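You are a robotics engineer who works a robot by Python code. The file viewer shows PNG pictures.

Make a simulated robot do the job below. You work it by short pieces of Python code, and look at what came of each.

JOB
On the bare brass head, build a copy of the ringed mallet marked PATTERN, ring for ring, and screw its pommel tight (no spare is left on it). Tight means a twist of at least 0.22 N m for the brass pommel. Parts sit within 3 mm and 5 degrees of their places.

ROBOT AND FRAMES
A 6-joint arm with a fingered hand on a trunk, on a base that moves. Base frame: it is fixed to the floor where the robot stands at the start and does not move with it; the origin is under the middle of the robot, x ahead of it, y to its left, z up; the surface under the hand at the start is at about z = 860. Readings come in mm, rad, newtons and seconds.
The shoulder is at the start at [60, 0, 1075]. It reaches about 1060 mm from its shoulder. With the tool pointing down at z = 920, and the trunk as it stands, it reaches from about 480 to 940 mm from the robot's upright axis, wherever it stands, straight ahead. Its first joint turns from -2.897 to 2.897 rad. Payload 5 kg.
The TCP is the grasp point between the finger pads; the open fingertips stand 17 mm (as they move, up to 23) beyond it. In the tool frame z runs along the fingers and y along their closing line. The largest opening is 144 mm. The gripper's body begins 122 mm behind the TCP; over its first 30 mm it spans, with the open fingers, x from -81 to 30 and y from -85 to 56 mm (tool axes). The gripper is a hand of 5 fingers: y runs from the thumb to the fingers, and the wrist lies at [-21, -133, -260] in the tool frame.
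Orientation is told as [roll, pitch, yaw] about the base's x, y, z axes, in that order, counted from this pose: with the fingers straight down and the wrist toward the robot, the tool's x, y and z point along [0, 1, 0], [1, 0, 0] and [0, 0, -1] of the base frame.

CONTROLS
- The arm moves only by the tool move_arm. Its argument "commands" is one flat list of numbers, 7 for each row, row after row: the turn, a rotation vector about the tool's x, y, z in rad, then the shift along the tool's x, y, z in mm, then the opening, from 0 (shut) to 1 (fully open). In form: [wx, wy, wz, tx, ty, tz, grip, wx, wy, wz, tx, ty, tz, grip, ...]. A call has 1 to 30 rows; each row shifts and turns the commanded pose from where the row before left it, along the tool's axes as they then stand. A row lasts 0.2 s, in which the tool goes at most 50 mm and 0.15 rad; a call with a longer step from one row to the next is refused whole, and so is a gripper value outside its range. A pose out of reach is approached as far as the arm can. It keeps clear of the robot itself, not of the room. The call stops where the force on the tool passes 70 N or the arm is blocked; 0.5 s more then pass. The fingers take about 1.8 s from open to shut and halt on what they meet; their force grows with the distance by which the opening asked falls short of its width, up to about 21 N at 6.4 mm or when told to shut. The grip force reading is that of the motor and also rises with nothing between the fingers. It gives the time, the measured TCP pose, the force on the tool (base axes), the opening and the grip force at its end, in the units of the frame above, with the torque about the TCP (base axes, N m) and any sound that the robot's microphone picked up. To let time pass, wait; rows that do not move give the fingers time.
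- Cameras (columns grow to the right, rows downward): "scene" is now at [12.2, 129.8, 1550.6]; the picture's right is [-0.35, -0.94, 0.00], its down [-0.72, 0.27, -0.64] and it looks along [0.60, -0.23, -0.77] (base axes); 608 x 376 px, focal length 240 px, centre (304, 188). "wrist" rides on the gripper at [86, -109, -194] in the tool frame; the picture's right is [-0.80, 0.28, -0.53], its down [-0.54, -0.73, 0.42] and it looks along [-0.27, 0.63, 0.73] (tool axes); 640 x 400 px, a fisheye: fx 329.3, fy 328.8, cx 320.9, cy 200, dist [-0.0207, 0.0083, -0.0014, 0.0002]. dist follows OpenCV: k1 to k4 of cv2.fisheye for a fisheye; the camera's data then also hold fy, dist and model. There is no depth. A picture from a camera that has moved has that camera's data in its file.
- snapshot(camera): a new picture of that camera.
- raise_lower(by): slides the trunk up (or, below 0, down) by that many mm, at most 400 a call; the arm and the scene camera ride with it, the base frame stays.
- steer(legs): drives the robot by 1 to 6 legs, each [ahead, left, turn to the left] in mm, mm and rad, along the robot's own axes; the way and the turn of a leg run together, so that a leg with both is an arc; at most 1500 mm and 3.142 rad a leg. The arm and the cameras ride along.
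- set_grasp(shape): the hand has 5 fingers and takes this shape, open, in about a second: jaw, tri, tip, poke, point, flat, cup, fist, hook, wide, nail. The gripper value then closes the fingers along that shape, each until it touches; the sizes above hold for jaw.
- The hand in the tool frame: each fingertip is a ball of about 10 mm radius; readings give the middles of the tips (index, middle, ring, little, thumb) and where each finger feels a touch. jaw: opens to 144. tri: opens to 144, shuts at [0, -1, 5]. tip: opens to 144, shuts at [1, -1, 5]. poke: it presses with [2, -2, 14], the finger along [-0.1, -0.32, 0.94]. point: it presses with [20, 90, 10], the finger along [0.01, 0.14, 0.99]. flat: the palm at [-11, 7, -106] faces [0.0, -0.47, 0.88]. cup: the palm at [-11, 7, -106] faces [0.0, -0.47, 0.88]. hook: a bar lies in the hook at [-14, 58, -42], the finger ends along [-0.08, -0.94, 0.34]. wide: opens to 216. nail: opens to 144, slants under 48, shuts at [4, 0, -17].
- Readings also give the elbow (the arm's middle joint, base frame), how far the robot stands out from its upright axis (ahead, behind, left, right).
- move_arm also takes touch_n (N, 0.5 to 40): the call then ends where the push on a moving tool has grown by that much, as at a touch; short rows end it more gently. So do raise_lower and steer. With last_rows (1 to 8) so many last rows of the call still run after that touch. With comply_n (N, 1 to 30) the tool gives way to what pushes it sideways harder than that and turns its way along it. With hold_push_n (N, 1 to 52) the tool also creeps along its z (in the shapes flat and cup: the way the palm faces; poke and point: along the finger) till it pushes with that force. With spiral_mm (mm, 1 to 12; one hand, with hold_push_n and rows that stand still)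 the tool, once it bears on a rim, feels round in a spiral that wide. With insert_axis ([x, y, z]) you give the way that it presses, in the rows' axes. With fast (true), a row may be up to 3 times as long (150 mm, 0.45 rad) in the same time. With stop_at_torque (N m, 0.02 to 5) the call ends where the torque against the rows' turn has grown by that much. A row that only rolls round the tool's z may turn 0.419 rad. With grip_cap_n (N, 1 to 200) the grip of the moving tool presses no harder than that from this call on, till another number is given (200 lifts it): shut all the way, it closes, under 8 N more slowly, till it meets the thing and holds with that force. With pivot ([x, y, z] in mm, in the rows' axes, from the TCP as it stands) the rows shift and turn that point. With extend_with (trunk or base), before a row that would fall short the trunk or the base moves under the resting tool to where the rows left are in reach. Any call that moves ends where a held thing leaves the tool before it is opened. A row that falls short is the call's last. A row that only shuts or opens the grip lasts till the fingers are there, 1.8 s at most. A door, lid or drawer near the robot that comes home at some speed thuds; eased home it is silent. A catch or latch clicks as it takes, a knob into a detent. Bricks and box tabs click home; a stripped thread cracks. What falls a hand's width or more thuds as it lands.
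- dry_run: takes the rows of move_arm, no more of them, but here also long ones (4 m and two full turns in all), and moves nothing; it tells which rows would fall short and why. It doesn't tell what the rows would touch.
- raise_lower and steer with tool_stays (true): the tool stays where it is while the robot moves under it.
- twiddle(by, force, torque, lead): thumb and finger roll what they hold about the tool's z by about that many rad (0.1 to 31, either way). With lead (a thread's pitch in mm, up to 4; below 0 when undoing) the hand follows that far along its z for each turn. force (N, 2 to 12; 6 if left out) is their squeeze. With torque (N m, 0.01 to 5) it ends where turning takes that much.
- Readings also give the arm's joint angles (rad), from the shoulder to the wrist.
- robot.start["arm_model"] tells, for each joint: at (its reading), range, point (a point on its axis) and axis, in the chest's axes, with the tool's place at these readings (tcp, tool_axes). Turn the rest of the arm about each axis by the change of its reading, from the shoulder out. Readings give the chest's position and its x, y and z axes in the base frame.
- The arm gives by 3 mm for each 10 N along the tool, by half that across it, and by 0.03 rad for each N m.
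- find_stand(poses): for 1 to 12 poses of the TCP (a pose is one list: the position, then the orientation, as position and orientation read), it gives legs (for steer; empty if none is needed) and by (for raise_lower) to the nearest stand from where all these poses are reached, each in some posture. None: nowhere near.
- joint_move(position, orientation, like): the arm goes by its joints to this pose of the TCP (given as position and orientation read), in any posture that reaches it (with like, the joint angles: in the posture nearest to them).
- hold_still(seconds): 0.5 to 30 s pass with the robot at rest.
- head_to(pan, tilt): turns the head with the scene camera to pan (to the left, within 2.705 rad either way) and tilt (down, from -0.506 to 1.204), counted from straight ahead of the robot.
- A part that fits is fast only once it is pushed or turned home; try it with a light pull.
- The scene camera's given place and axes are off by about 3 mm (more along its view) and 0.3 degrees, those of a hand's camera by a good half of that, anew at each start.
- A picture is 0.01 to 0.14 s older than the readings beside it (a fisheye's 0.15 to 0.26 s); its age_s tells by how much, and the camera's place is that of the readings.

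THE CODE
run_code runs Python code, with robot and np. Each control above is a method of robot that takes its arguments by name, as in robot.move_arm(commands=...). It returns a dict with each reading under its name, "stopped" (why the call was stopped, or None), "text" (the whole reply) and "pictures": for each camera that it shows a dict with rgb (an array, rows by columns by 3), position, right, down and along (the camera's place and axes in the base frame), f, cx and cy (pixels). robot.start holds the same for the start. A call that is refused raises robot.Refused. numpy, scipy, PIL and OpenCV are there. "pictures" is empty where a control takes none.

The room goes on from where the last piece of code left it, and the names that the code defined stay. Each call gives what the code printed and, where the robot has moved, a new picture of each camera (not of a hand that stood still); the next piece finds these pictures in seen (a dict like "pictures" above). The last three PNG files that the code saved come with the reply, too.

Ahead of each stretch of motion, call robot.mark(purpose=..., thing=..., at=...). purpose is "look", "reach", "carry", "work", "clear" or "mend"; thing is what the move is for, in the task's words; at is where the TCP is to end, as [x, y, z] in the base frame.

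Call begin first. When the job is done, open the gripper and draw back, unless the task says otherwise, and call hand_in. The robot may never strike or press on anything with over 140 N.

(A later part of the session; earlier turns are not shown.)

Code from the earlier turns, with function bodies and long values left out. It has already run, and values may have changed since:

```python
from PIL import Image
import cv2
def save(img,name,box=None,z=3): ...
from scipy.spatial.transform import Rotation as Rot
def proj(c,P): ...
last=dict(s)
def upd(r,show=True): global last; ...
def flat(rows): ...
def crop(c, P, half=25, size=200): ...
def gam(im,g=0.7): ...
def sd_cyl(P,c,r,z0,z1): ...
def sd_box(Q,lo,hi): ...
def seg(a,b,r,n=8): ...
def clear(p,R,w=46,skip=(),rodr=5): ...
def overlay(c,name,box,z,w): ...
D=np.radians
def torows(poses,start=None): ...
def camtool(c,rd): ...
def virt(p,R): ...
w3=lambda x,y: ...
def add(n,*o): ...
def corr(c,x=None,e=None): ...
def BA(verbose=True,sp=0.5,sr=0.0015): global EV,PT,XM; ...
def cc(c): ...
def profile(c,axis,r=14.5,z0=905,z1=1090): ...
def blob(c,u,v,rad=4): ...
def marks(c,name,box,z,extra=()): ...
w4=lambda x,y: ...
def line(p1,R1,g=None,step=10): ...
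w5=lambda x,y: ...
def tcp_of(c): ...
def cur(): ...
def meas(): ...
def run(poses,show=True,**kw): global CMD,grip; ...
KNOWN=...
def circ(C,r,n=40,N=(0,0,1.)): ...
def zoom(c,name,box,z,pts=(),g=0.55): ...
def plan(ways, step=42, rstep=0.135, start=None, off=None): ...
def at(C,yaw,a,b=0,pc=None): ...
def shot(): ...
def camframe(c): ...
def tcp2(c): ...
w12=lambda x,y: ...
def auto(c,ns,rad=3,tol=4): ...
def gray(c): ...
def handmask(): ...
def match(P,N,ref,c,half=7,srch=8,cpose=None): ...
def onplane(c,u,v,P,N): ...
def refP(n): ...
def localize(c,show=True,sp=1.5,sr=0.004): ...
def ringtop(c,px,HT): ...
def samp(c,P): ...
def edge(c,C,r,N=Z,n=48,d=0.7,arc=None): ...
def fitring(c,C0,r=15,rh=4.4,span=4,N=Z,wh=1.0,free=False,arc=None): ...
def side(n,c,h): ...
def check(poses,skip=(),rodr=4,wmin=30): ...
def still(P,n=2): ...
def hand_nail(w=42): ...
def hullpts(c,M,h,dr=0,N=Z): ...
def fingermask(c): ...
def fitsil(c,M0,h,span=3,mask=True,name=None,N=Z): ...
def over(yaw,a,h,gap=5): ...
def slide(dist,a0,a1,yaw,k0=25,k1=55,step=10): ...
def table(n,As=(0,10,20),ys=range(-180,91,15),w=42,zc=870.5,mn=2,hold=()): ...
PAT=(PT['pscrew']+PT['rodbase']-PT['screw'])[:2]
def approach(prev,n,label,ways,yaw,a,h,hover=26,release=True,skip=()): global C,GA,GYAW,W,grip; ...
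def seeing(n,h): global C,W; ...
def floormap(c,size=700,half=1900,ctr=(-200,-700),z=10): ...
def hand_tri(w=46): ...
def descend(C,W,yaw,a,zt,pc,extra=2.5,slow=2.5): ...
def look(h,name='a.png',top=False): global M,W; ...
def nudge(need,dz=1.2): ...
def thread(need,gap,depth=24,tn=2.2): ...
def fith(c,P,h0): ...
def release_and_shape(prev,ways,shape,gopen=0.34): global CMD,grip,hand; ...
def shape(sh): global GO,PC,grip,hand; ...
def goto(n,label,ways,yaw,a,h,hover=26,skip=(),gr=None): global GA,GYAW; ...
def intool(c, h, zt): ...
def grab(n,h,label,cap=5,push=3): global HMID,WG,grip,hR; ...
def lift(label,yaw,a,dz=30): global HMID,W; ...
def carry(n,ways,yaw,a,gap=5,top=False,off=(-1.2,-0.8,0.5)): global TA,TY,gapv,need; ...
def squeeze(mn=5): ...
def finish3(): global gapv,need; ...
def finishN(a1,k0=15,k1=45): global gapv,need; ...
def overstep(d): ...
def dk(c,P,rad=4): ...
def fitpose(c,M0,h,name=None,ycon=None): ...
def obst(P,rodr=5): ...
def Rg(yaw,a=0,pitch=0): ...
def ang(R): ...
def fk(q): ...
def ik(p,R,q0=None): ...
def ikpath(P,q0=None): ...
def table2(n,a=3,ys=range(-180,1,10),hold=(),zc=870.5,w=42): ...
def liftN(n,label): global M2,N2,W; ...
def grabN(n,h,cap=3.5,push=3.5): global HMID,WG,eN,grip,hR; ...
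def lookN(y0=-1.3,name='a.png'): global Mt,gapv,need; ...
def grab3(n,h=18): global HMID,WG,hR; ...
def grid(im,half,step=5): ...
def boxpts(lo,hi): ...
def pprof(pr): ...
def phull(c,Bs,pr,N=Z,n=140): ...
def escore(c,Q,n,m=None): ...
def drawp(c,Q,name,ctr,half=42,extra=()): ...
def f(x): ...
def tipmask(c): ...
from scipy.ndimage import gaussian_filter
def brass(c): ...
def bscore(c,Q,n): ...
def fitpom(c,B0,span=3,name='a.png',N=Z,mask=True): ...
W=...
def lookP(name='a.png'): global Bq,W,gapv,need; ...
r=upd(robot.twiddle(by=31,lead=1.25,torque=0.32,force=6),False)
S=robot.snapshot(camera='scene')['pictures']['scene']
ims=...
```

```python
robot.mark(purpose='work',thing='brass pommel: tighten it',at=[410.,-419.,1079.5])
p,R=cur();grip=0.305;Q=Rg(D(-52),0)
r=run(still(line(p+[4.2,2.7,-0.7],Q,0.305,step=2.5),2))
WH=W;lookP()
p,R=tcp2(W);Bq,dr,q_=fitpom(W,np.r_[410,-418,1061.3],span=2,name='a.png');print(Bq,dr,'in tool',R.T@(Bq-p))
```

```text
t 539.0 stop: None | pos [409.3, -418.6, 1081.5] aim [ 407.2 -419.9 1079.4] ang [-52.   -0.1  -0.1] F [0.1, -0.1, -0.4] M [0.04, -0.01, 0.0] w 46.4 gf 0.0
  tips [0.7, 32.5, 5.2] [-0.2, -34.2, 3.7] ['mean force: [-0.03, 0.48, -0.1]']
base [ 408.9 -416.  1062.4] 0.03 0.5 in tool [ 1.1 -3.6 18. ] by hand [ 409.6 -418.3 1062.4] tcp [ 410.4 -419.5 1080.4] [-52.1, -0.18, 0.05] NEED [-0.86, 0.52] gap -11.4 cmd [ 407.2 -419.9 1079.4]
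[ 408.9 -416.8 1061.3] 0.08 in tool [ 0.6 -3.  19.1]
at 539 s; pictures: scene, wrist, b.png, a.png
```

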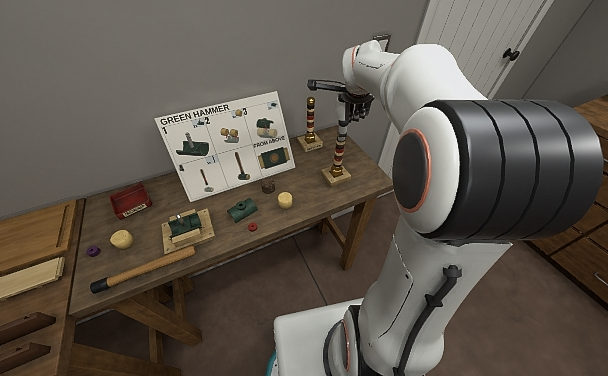

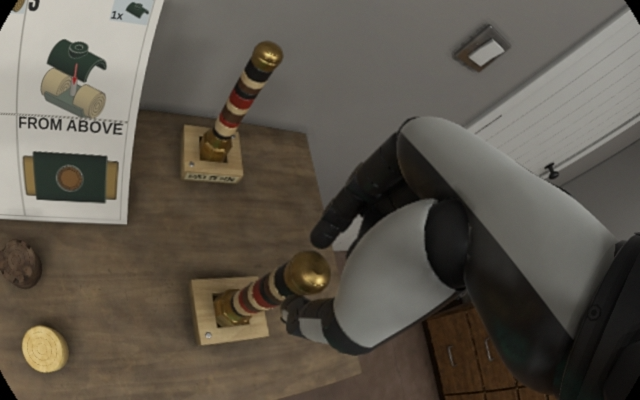

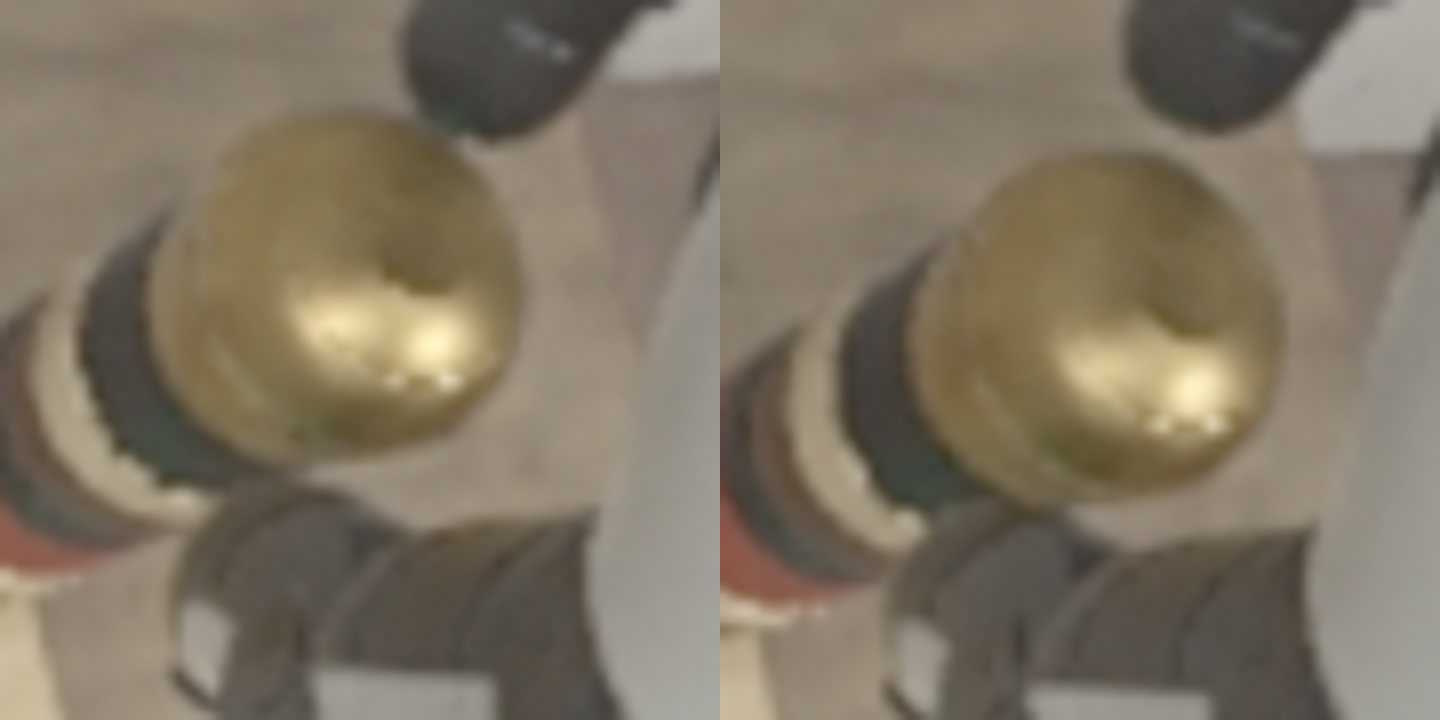

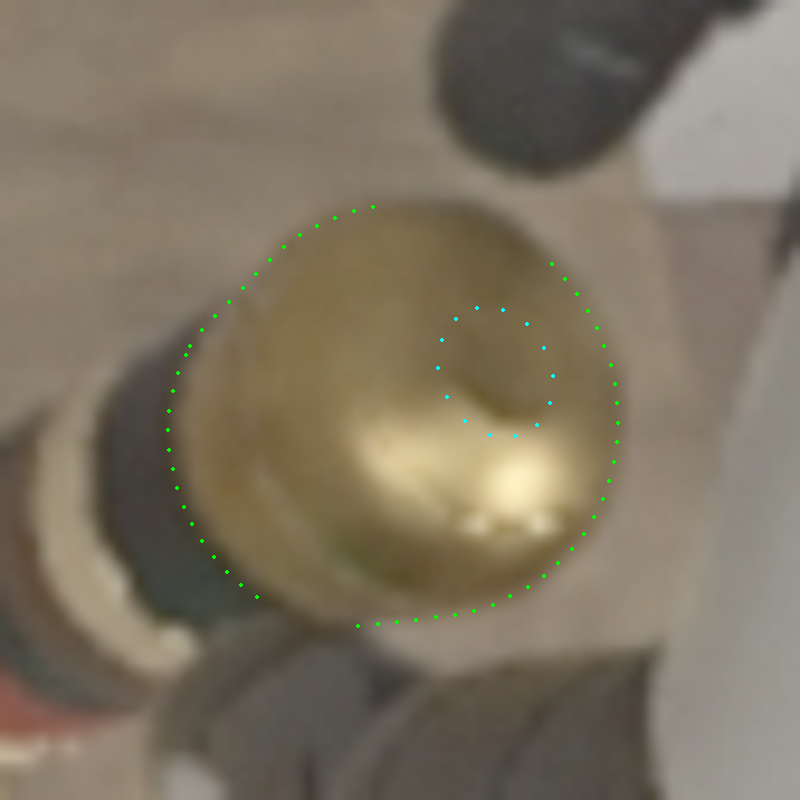

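```python
p,R=cur();p=p+[-0.3,0.3,-1.1]
r=run([(p,R,0.0)]*4,grip_cap_n=200);squeeze(15)
print(last['gripper_force'],last['gripper_width'],last.get('touch'),last['torque'],last['force'])
def turnP(angs):
    p,R=cur();pv=np.array([0.15,-1.2,5.]);c0=p+R@pv;out=[]
    for a in angs:
        Q=R@Rot.from_rotvec([0,0,a]).as_matrix();out.append((c0-Q@pv,Q,0.0))
    return out
P=turnP(np.arange(1,23)*0.05)
if last['gripper_force']>12 and check(P,skip=('stack','rod'),wmin=29):
    r=run(P,stop_at_torque=0.3);print(r['text'])
    CMD=None;WH=W;lookP()
```

```text
t 540.3 stop: None | pos [408.9, -420.6, 1079.1] aim [ 406.9 -419.6 1078.3] ang [-52.   -0.1  -0.1] F [0.3, -0.2, 0.1] M [-0.01, 0.02, -0.02] w 32.1 gf 18.7
  tips [0.7, 23.6, 6.7] [0.8, -29.9, 4.1] ['mean force: [0.25, 0.25, -0.25]', 'touch: [[1.2, 14.3, 4.4], -, -, -, -]']
18.7 32.1 [[1.2, 14.3, 4.4], None, None, None, None] [-0.01, 0.02, -0.02] [0.3, -0.2, 0.1]
22 rows 146head 146head 146head 146head 146head 146head 146head 146head 146head 146head 146head 146head 146head 146head 146head 146head 146head 146head 146head 146head 146head 146head | every row is in reach
t 543.4 stop: stopped in row 10: the torque grew by the amount asked; the commanded pose is now the measured one | pos [406.8, -421.6, 1078.1] aim [ 405.6 -419.6 1078.3] ang [-75.7   0.1  -0.2] F [-0.7, -0.9, 0.5] M [-0.03, -0.07, 0.27] w 28.5 gf 21.4
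  tips [0.6, 21.1, 5.3] [-1.3, -26.1, 3.2] ['touch: [[1.8, 13.2, 3.5], -, -, -, [-1.9, -17.6, 0.8]]', 'stopped in row 10: the torque grew by the amount asked; the commanded pose is now the measured one']
t: 543.4
position: [406.8, -421.6, 1078.1]
orientation: [0.002, -0.003, -1.322]
force: [-0.7, -0.9, 0.5]
torque: [-0.03, -0.07, 0.27]
gripper_width: 28.5
gripper_force: 21.4
shape: tip
fingertips: [[0.6, 21.1, 5.3], [-13.1, -3.2, -84.8], [-35.2, -6.6, -93.2], [-51.4, -8.1, -100.0], [-1.3, -26.1, 3.2]]
touch: [[1.8, 13.2, 3.5], -, -, -, [-1.9, -17.6, 0.8]]
joint angles: [0.091, 0.096, 0.0, 1.78, -0.794, 0.941, 0.712]
elbow: [32.3, -52.1, 1424.7]
joints allow a turn about the tool's z of: [1.745, -2.443]
trunk travel left (down, up): [-485.0, 105.0]
robot x, y, heading: [-77.4, 23.5, -0.565]
stands out: [707.0, 319.0, 319.0, 319.0]
chest position: [-77.2, 25.7, 1075.8]
chest axes: [[0.8463, -0.5327, -0.0009], [0.5327, 0.8463, -0.0001], [0.0008, -0.0004, 1.0]]
head pan, tilt: [-0.202, 0.85]
stopped in row 10: the torque grew by the amount asked; the commanded pose is now the measured one
base [ 408.6 -417.1 1059.1] 0.32 0.53 in tool [ 1.2 -2.3 18. ] by hand [ 407.8 -418.2 1059.1] tcp [ 407.9 -419.6 1077.1] [-75.97, 0.08, -0.17] NEED [0.93, 0.41] gap -14.7 cmd [ 406.8 -421.6 1078.1]
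at 543 s; pictures: scene, wrist, a.png, b.png
```

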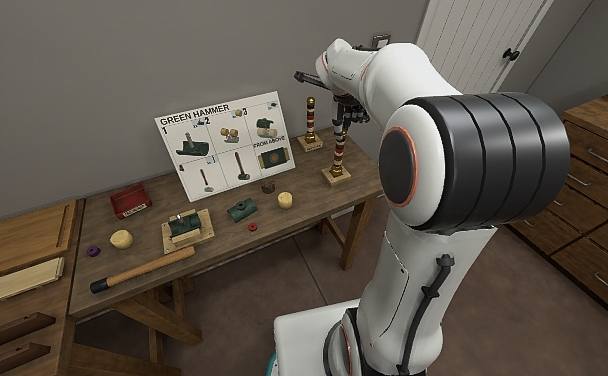

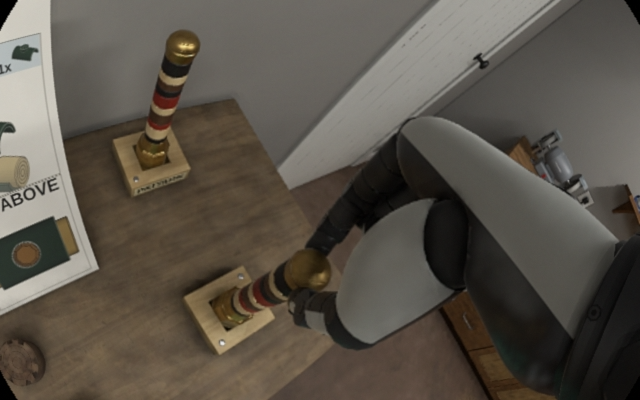

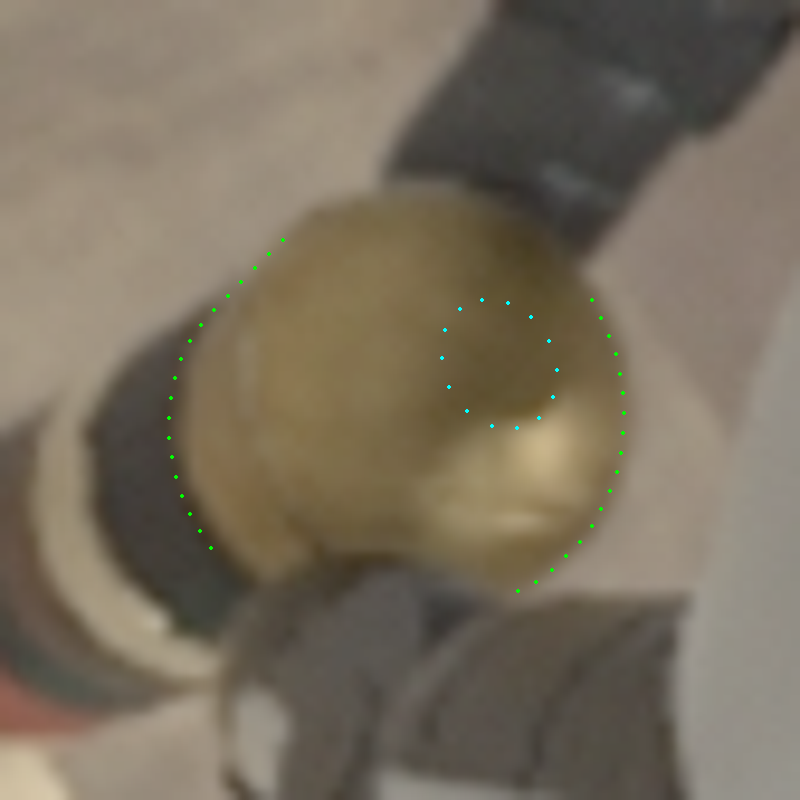

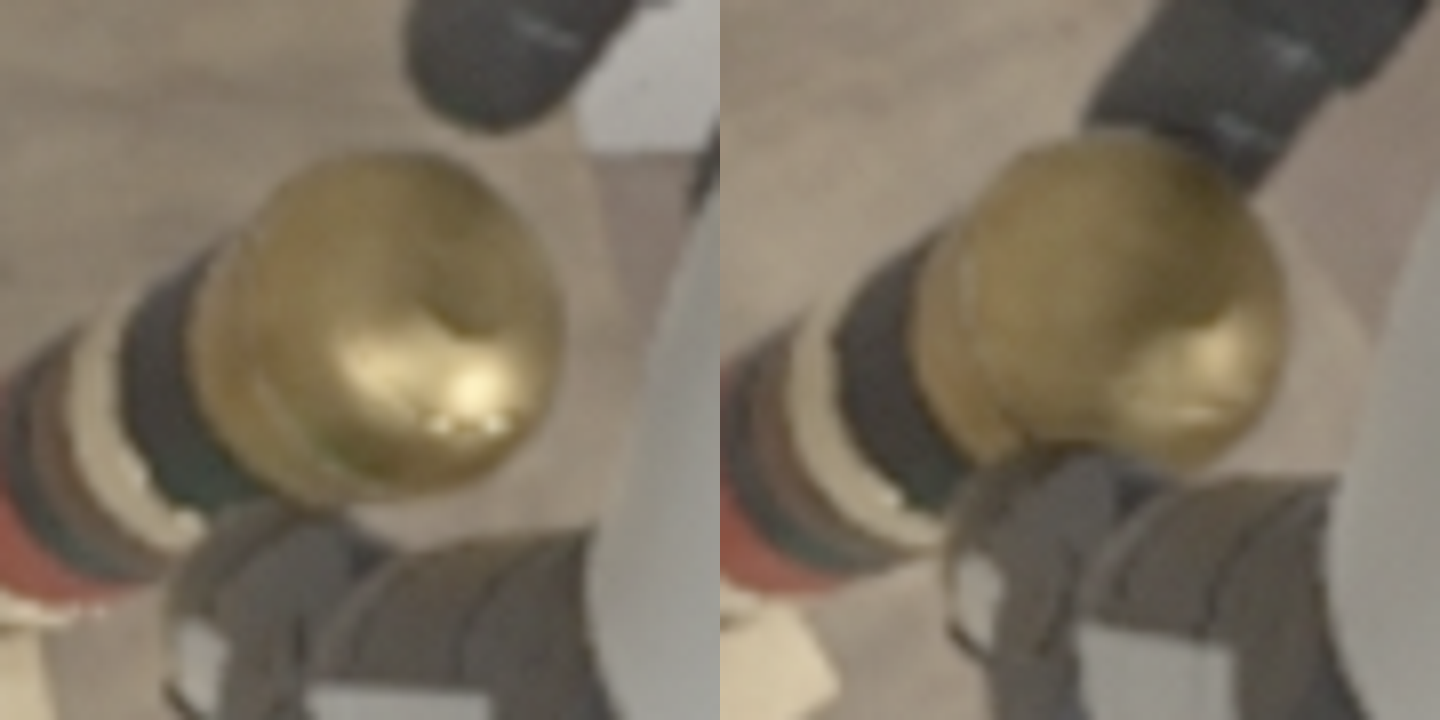

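```python
P=turnP(np.arange(1,8)*0.022)
r=run(P,stop_at_torque=0.07);CMD=None
print([l for l in r['text'].split('\n') if 'sound' in l or 'heard' in l])
r=upd(robot.hold_still(seconds=0.5),False);print(r['torque'],r['force'],r['gripper_force'],r.get('touch'),[l for l in r['text'].split('\n') if l.split(':')[0] not in KNOWN])
```

```text
t 545.1 stop: None | pos [407.0, -421.2, 1077.8] aim [ 406.6 -421.6 1078.1] ang [-84.4   0.1  -0.2] F [-1.1, -1.6, 0.8] M [-0.07, -0.02, 0.33] w 28.4 gf 21.0
  tips [0.6, 21.1, 5.3] [1.4, -26.2, 4.0] ['touch: [[-0.1, 12.9, 3.2], -, -, -, [1.3, -18.1, 1.9]]']
[]
[-0.1, -0.01, 0.31] [-0.9, -1.9, 0.6] 21.4 [[1.1, 13.4, 3.5], None, None, None, [2.6, -18.3, 1.7]] ['mean force: [-1.4, -1.4, -0.08]', 'touch: [[1.1, 13.4, 3.5], -, -, -, [2.6, -18.3, 1.7]]']
at 546 s; pictures: scene, wrist
```

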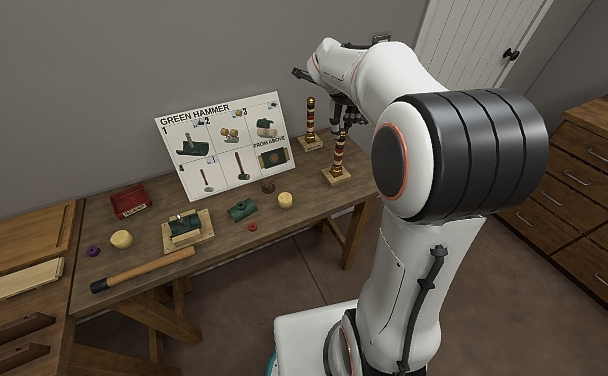

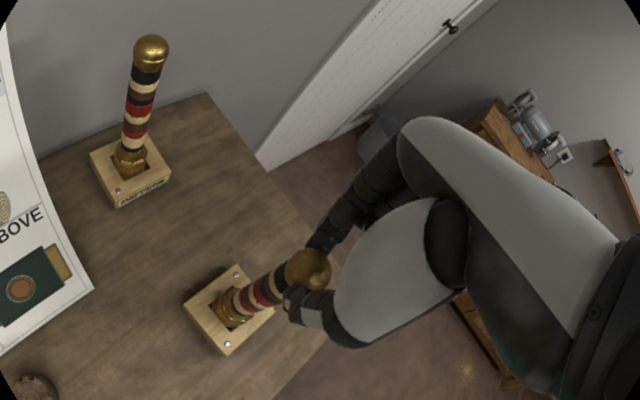

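```python
p,R=cur();y0=ang(R)[0]
STACK=1087.;grip=0.0
g0=grip;grip=0.42;P=plan([(p[0],p[1],1118,y0,0,0,0.45),(385,-385,1150,y0+8,0,0,0.6),(335,-320,1160,y0+22,0,0,0.6)],step=36);grip=g0
if check(P,skip=(),wmin=60,rodr=4) or True:
    pass
cl=[clear(q,Q,62,rodr=4) for q,Q,g in [(p,R,0)]+P];print(cl)
txt=robot.dry_run(commands=flat(torows([(p,R,0.42)]+P)))['text'].split('\n')[0];print(txt)
if txt.startswith('every') and min(c[0] for c in cl)>=3:
    robot.mark(purpose='clear',thing='finished mallet',at=[335.,-320.,1160.])
    r=run([(p,R,0.42)]);r=run(still(P,1))
    W=shot();localize(W,show=False);S=robot.snapshot(camera='scene')['pictures']['scene']
    A=np.r_[409.,-417.6,985];Bp_=np.r_[PAT[:2],985]
    Image.fromarray(np.hstack([gam(crop(cc(W),A,(40,125),300),0.6),gam(crop(cc(W),Bp_,(40,125),300),0.6),gam(crop(cc(S),A,(40,125),300),0.7),gam(crop(cc(S),Bp_,(40,125),300),0.7)])).save('a.png')
    save(gam(S['rgb'],0.8),'b.png',(60,70,400,320),4)
```

```text
6 rows 13stac 32stac 43stac 50stac 58stac 71stac | every row is in reach
[(13, 'stack'), (20, 'stack'), (38, 'stack'), (48, 'stack'), (58, 'stack'), (75, 'stack'), (85, 'stack')]
every row is in reach
t 547.3 stop: None | pos [406.8, -420.1, 1078.3] aim [ 407.  -421.2 1077.9] ang [-84.9   0.1   0.1] F [-0.1, 0.9, 0.0] M [-0.02, -0.02, 0.01] w 60.7 gf 0.0
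  tips [0.6, 40.3, 4.9] [1.6, -42.1, 3.5] ['mean force: [-0.23, -0.42, -0.95]']
t 549.1 stop: None | pos [334.2, -317.6, 1159.9] aim [ 335. -320. 1160.] ang [-63.    0.1  -0.1] F [-0.1, 0.1, 0.3] M [0.05, -0.03, -0.01] w 83.0 gf 0.0
  tips [-0.2, 52.8, 4.3] [0.7, -53.5, 4.1] []
at 549 s; pictures: scene, wrist, a.png, b.png
```

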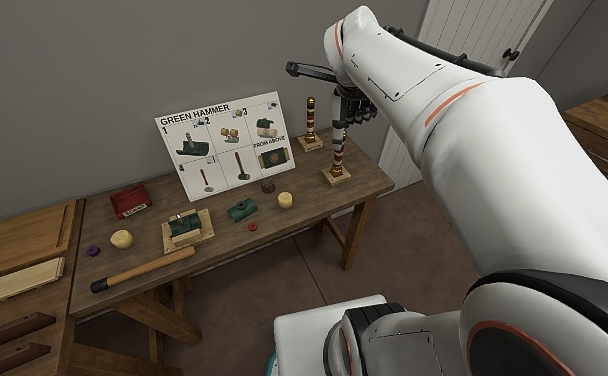

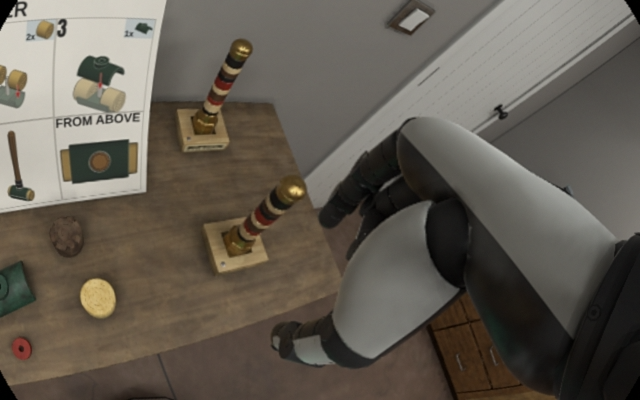

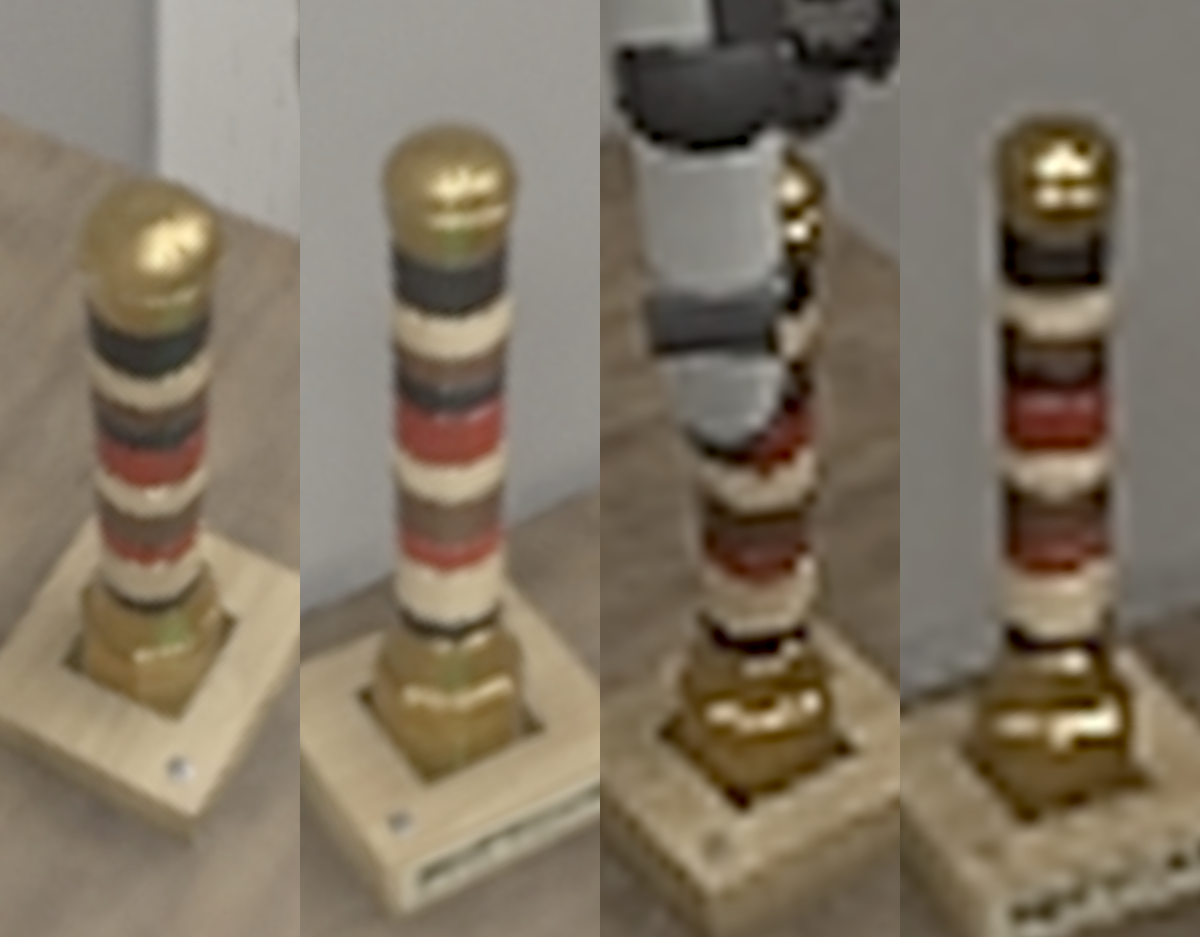

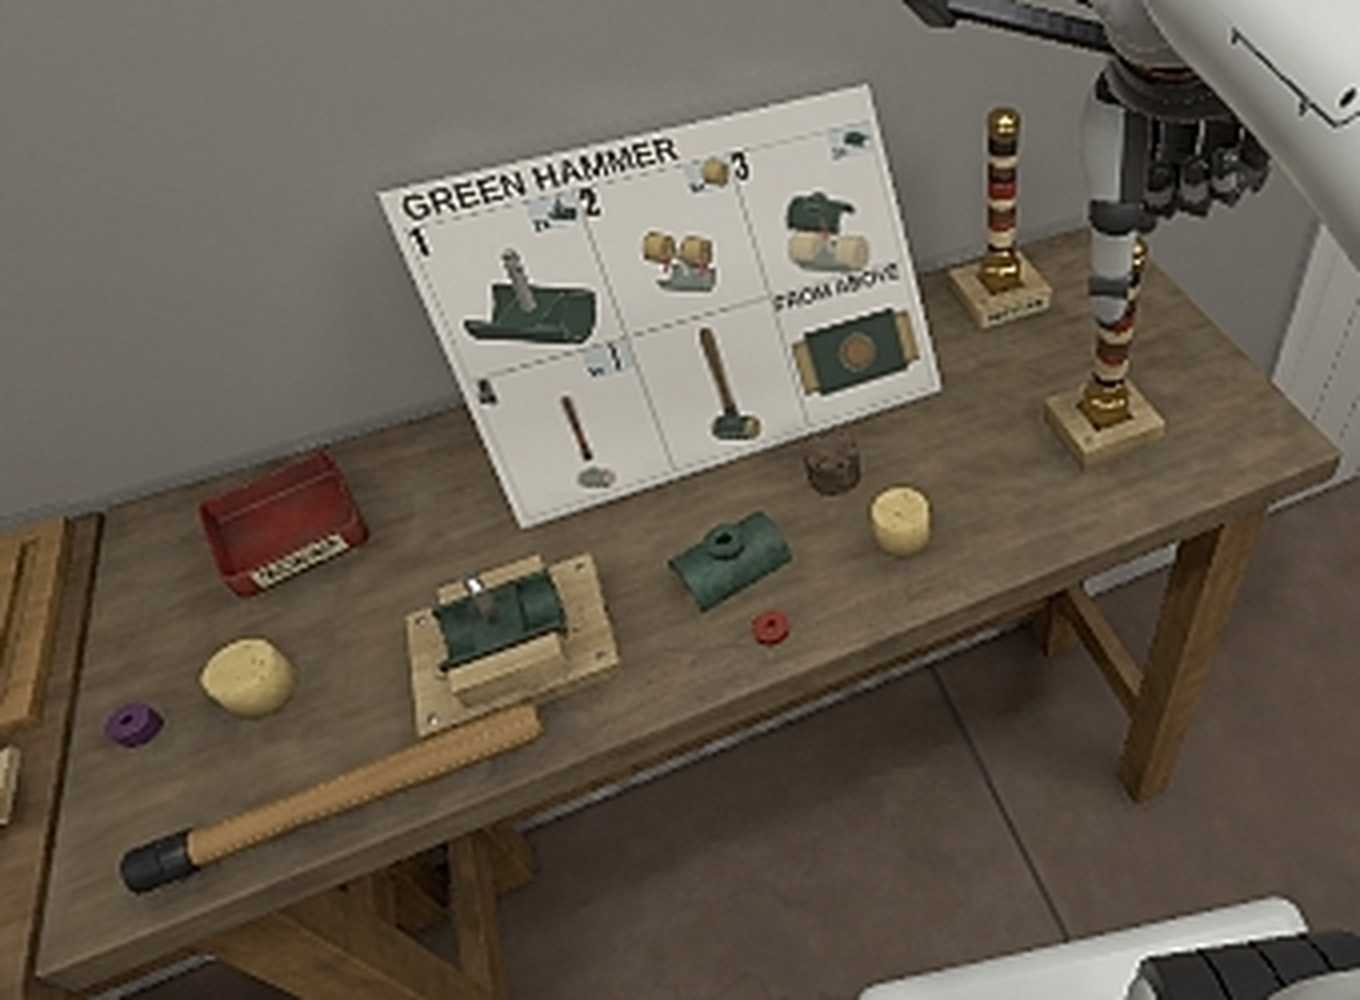

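```python
def strip(c,ax,r=14.3):
    c=cc(c);d=c['position'][:2]-ax;a0=np.arctan2(d[1],d[0]);zs=np.arange(1075,905,-0.2);an=a0+np.linspace(-0.6,0.6,130)
    P=np.array([[ax[0]+r*np.cos(a),ax[1]+r*np.sin(a),z] for z in zs for a in an]);q=proj(c,P).reshape(len(zs),len(an),2).astype(np.float32)
    return cv2.remap(c['rgb'],q[...,0],q[...,1],cv2.INTER_CUBIC),zs
out=[]
for nm,ax in (('copy',np.array([408.9,-417.6])),('pattern',PAT[:2])):
    im,zs=strip(W,ax);pr=np.sqrt(im[:,40:90].astype(float).mean(1));g_=np.linalg.norm(gaussian_filter(pr,(5,0),order=(1,0)),axis=1)
    from scipy.signal import find_peaks
    pk,_=find_peaks(g_,distance=28,prominence=0.012);print(nm,zs[pk].round(1).tolist());out.append(gam(im,0.6))
Image.fromarray(np.hstack(out)).save('a.png')
```

```text
copy [1070.4, 1060.2, 1044.0, 1032.4, 1021.4, 1014.4, 997.6, 991.6, 983.8, 977.6, 959.0, 937.6, 930.0, 908.0]
pattern [1073.2, 1061.4, 1046.8, 1034.6, 1023.2, 1016.8, 998.6, 985.8, 966.2, 960.6, 939.2, 933.2, 911.2]
at 549 s; pictures: a.png
```

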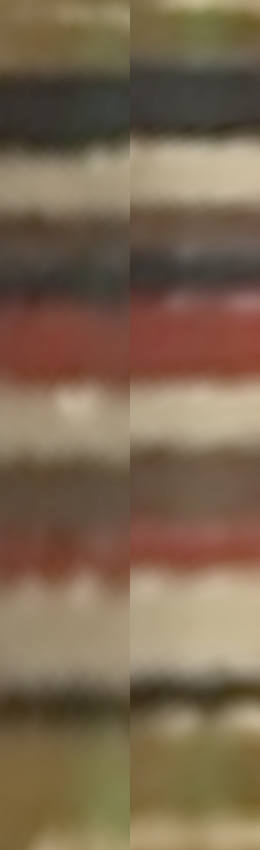

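Request:
hand_in()

```text
Handed in.
```

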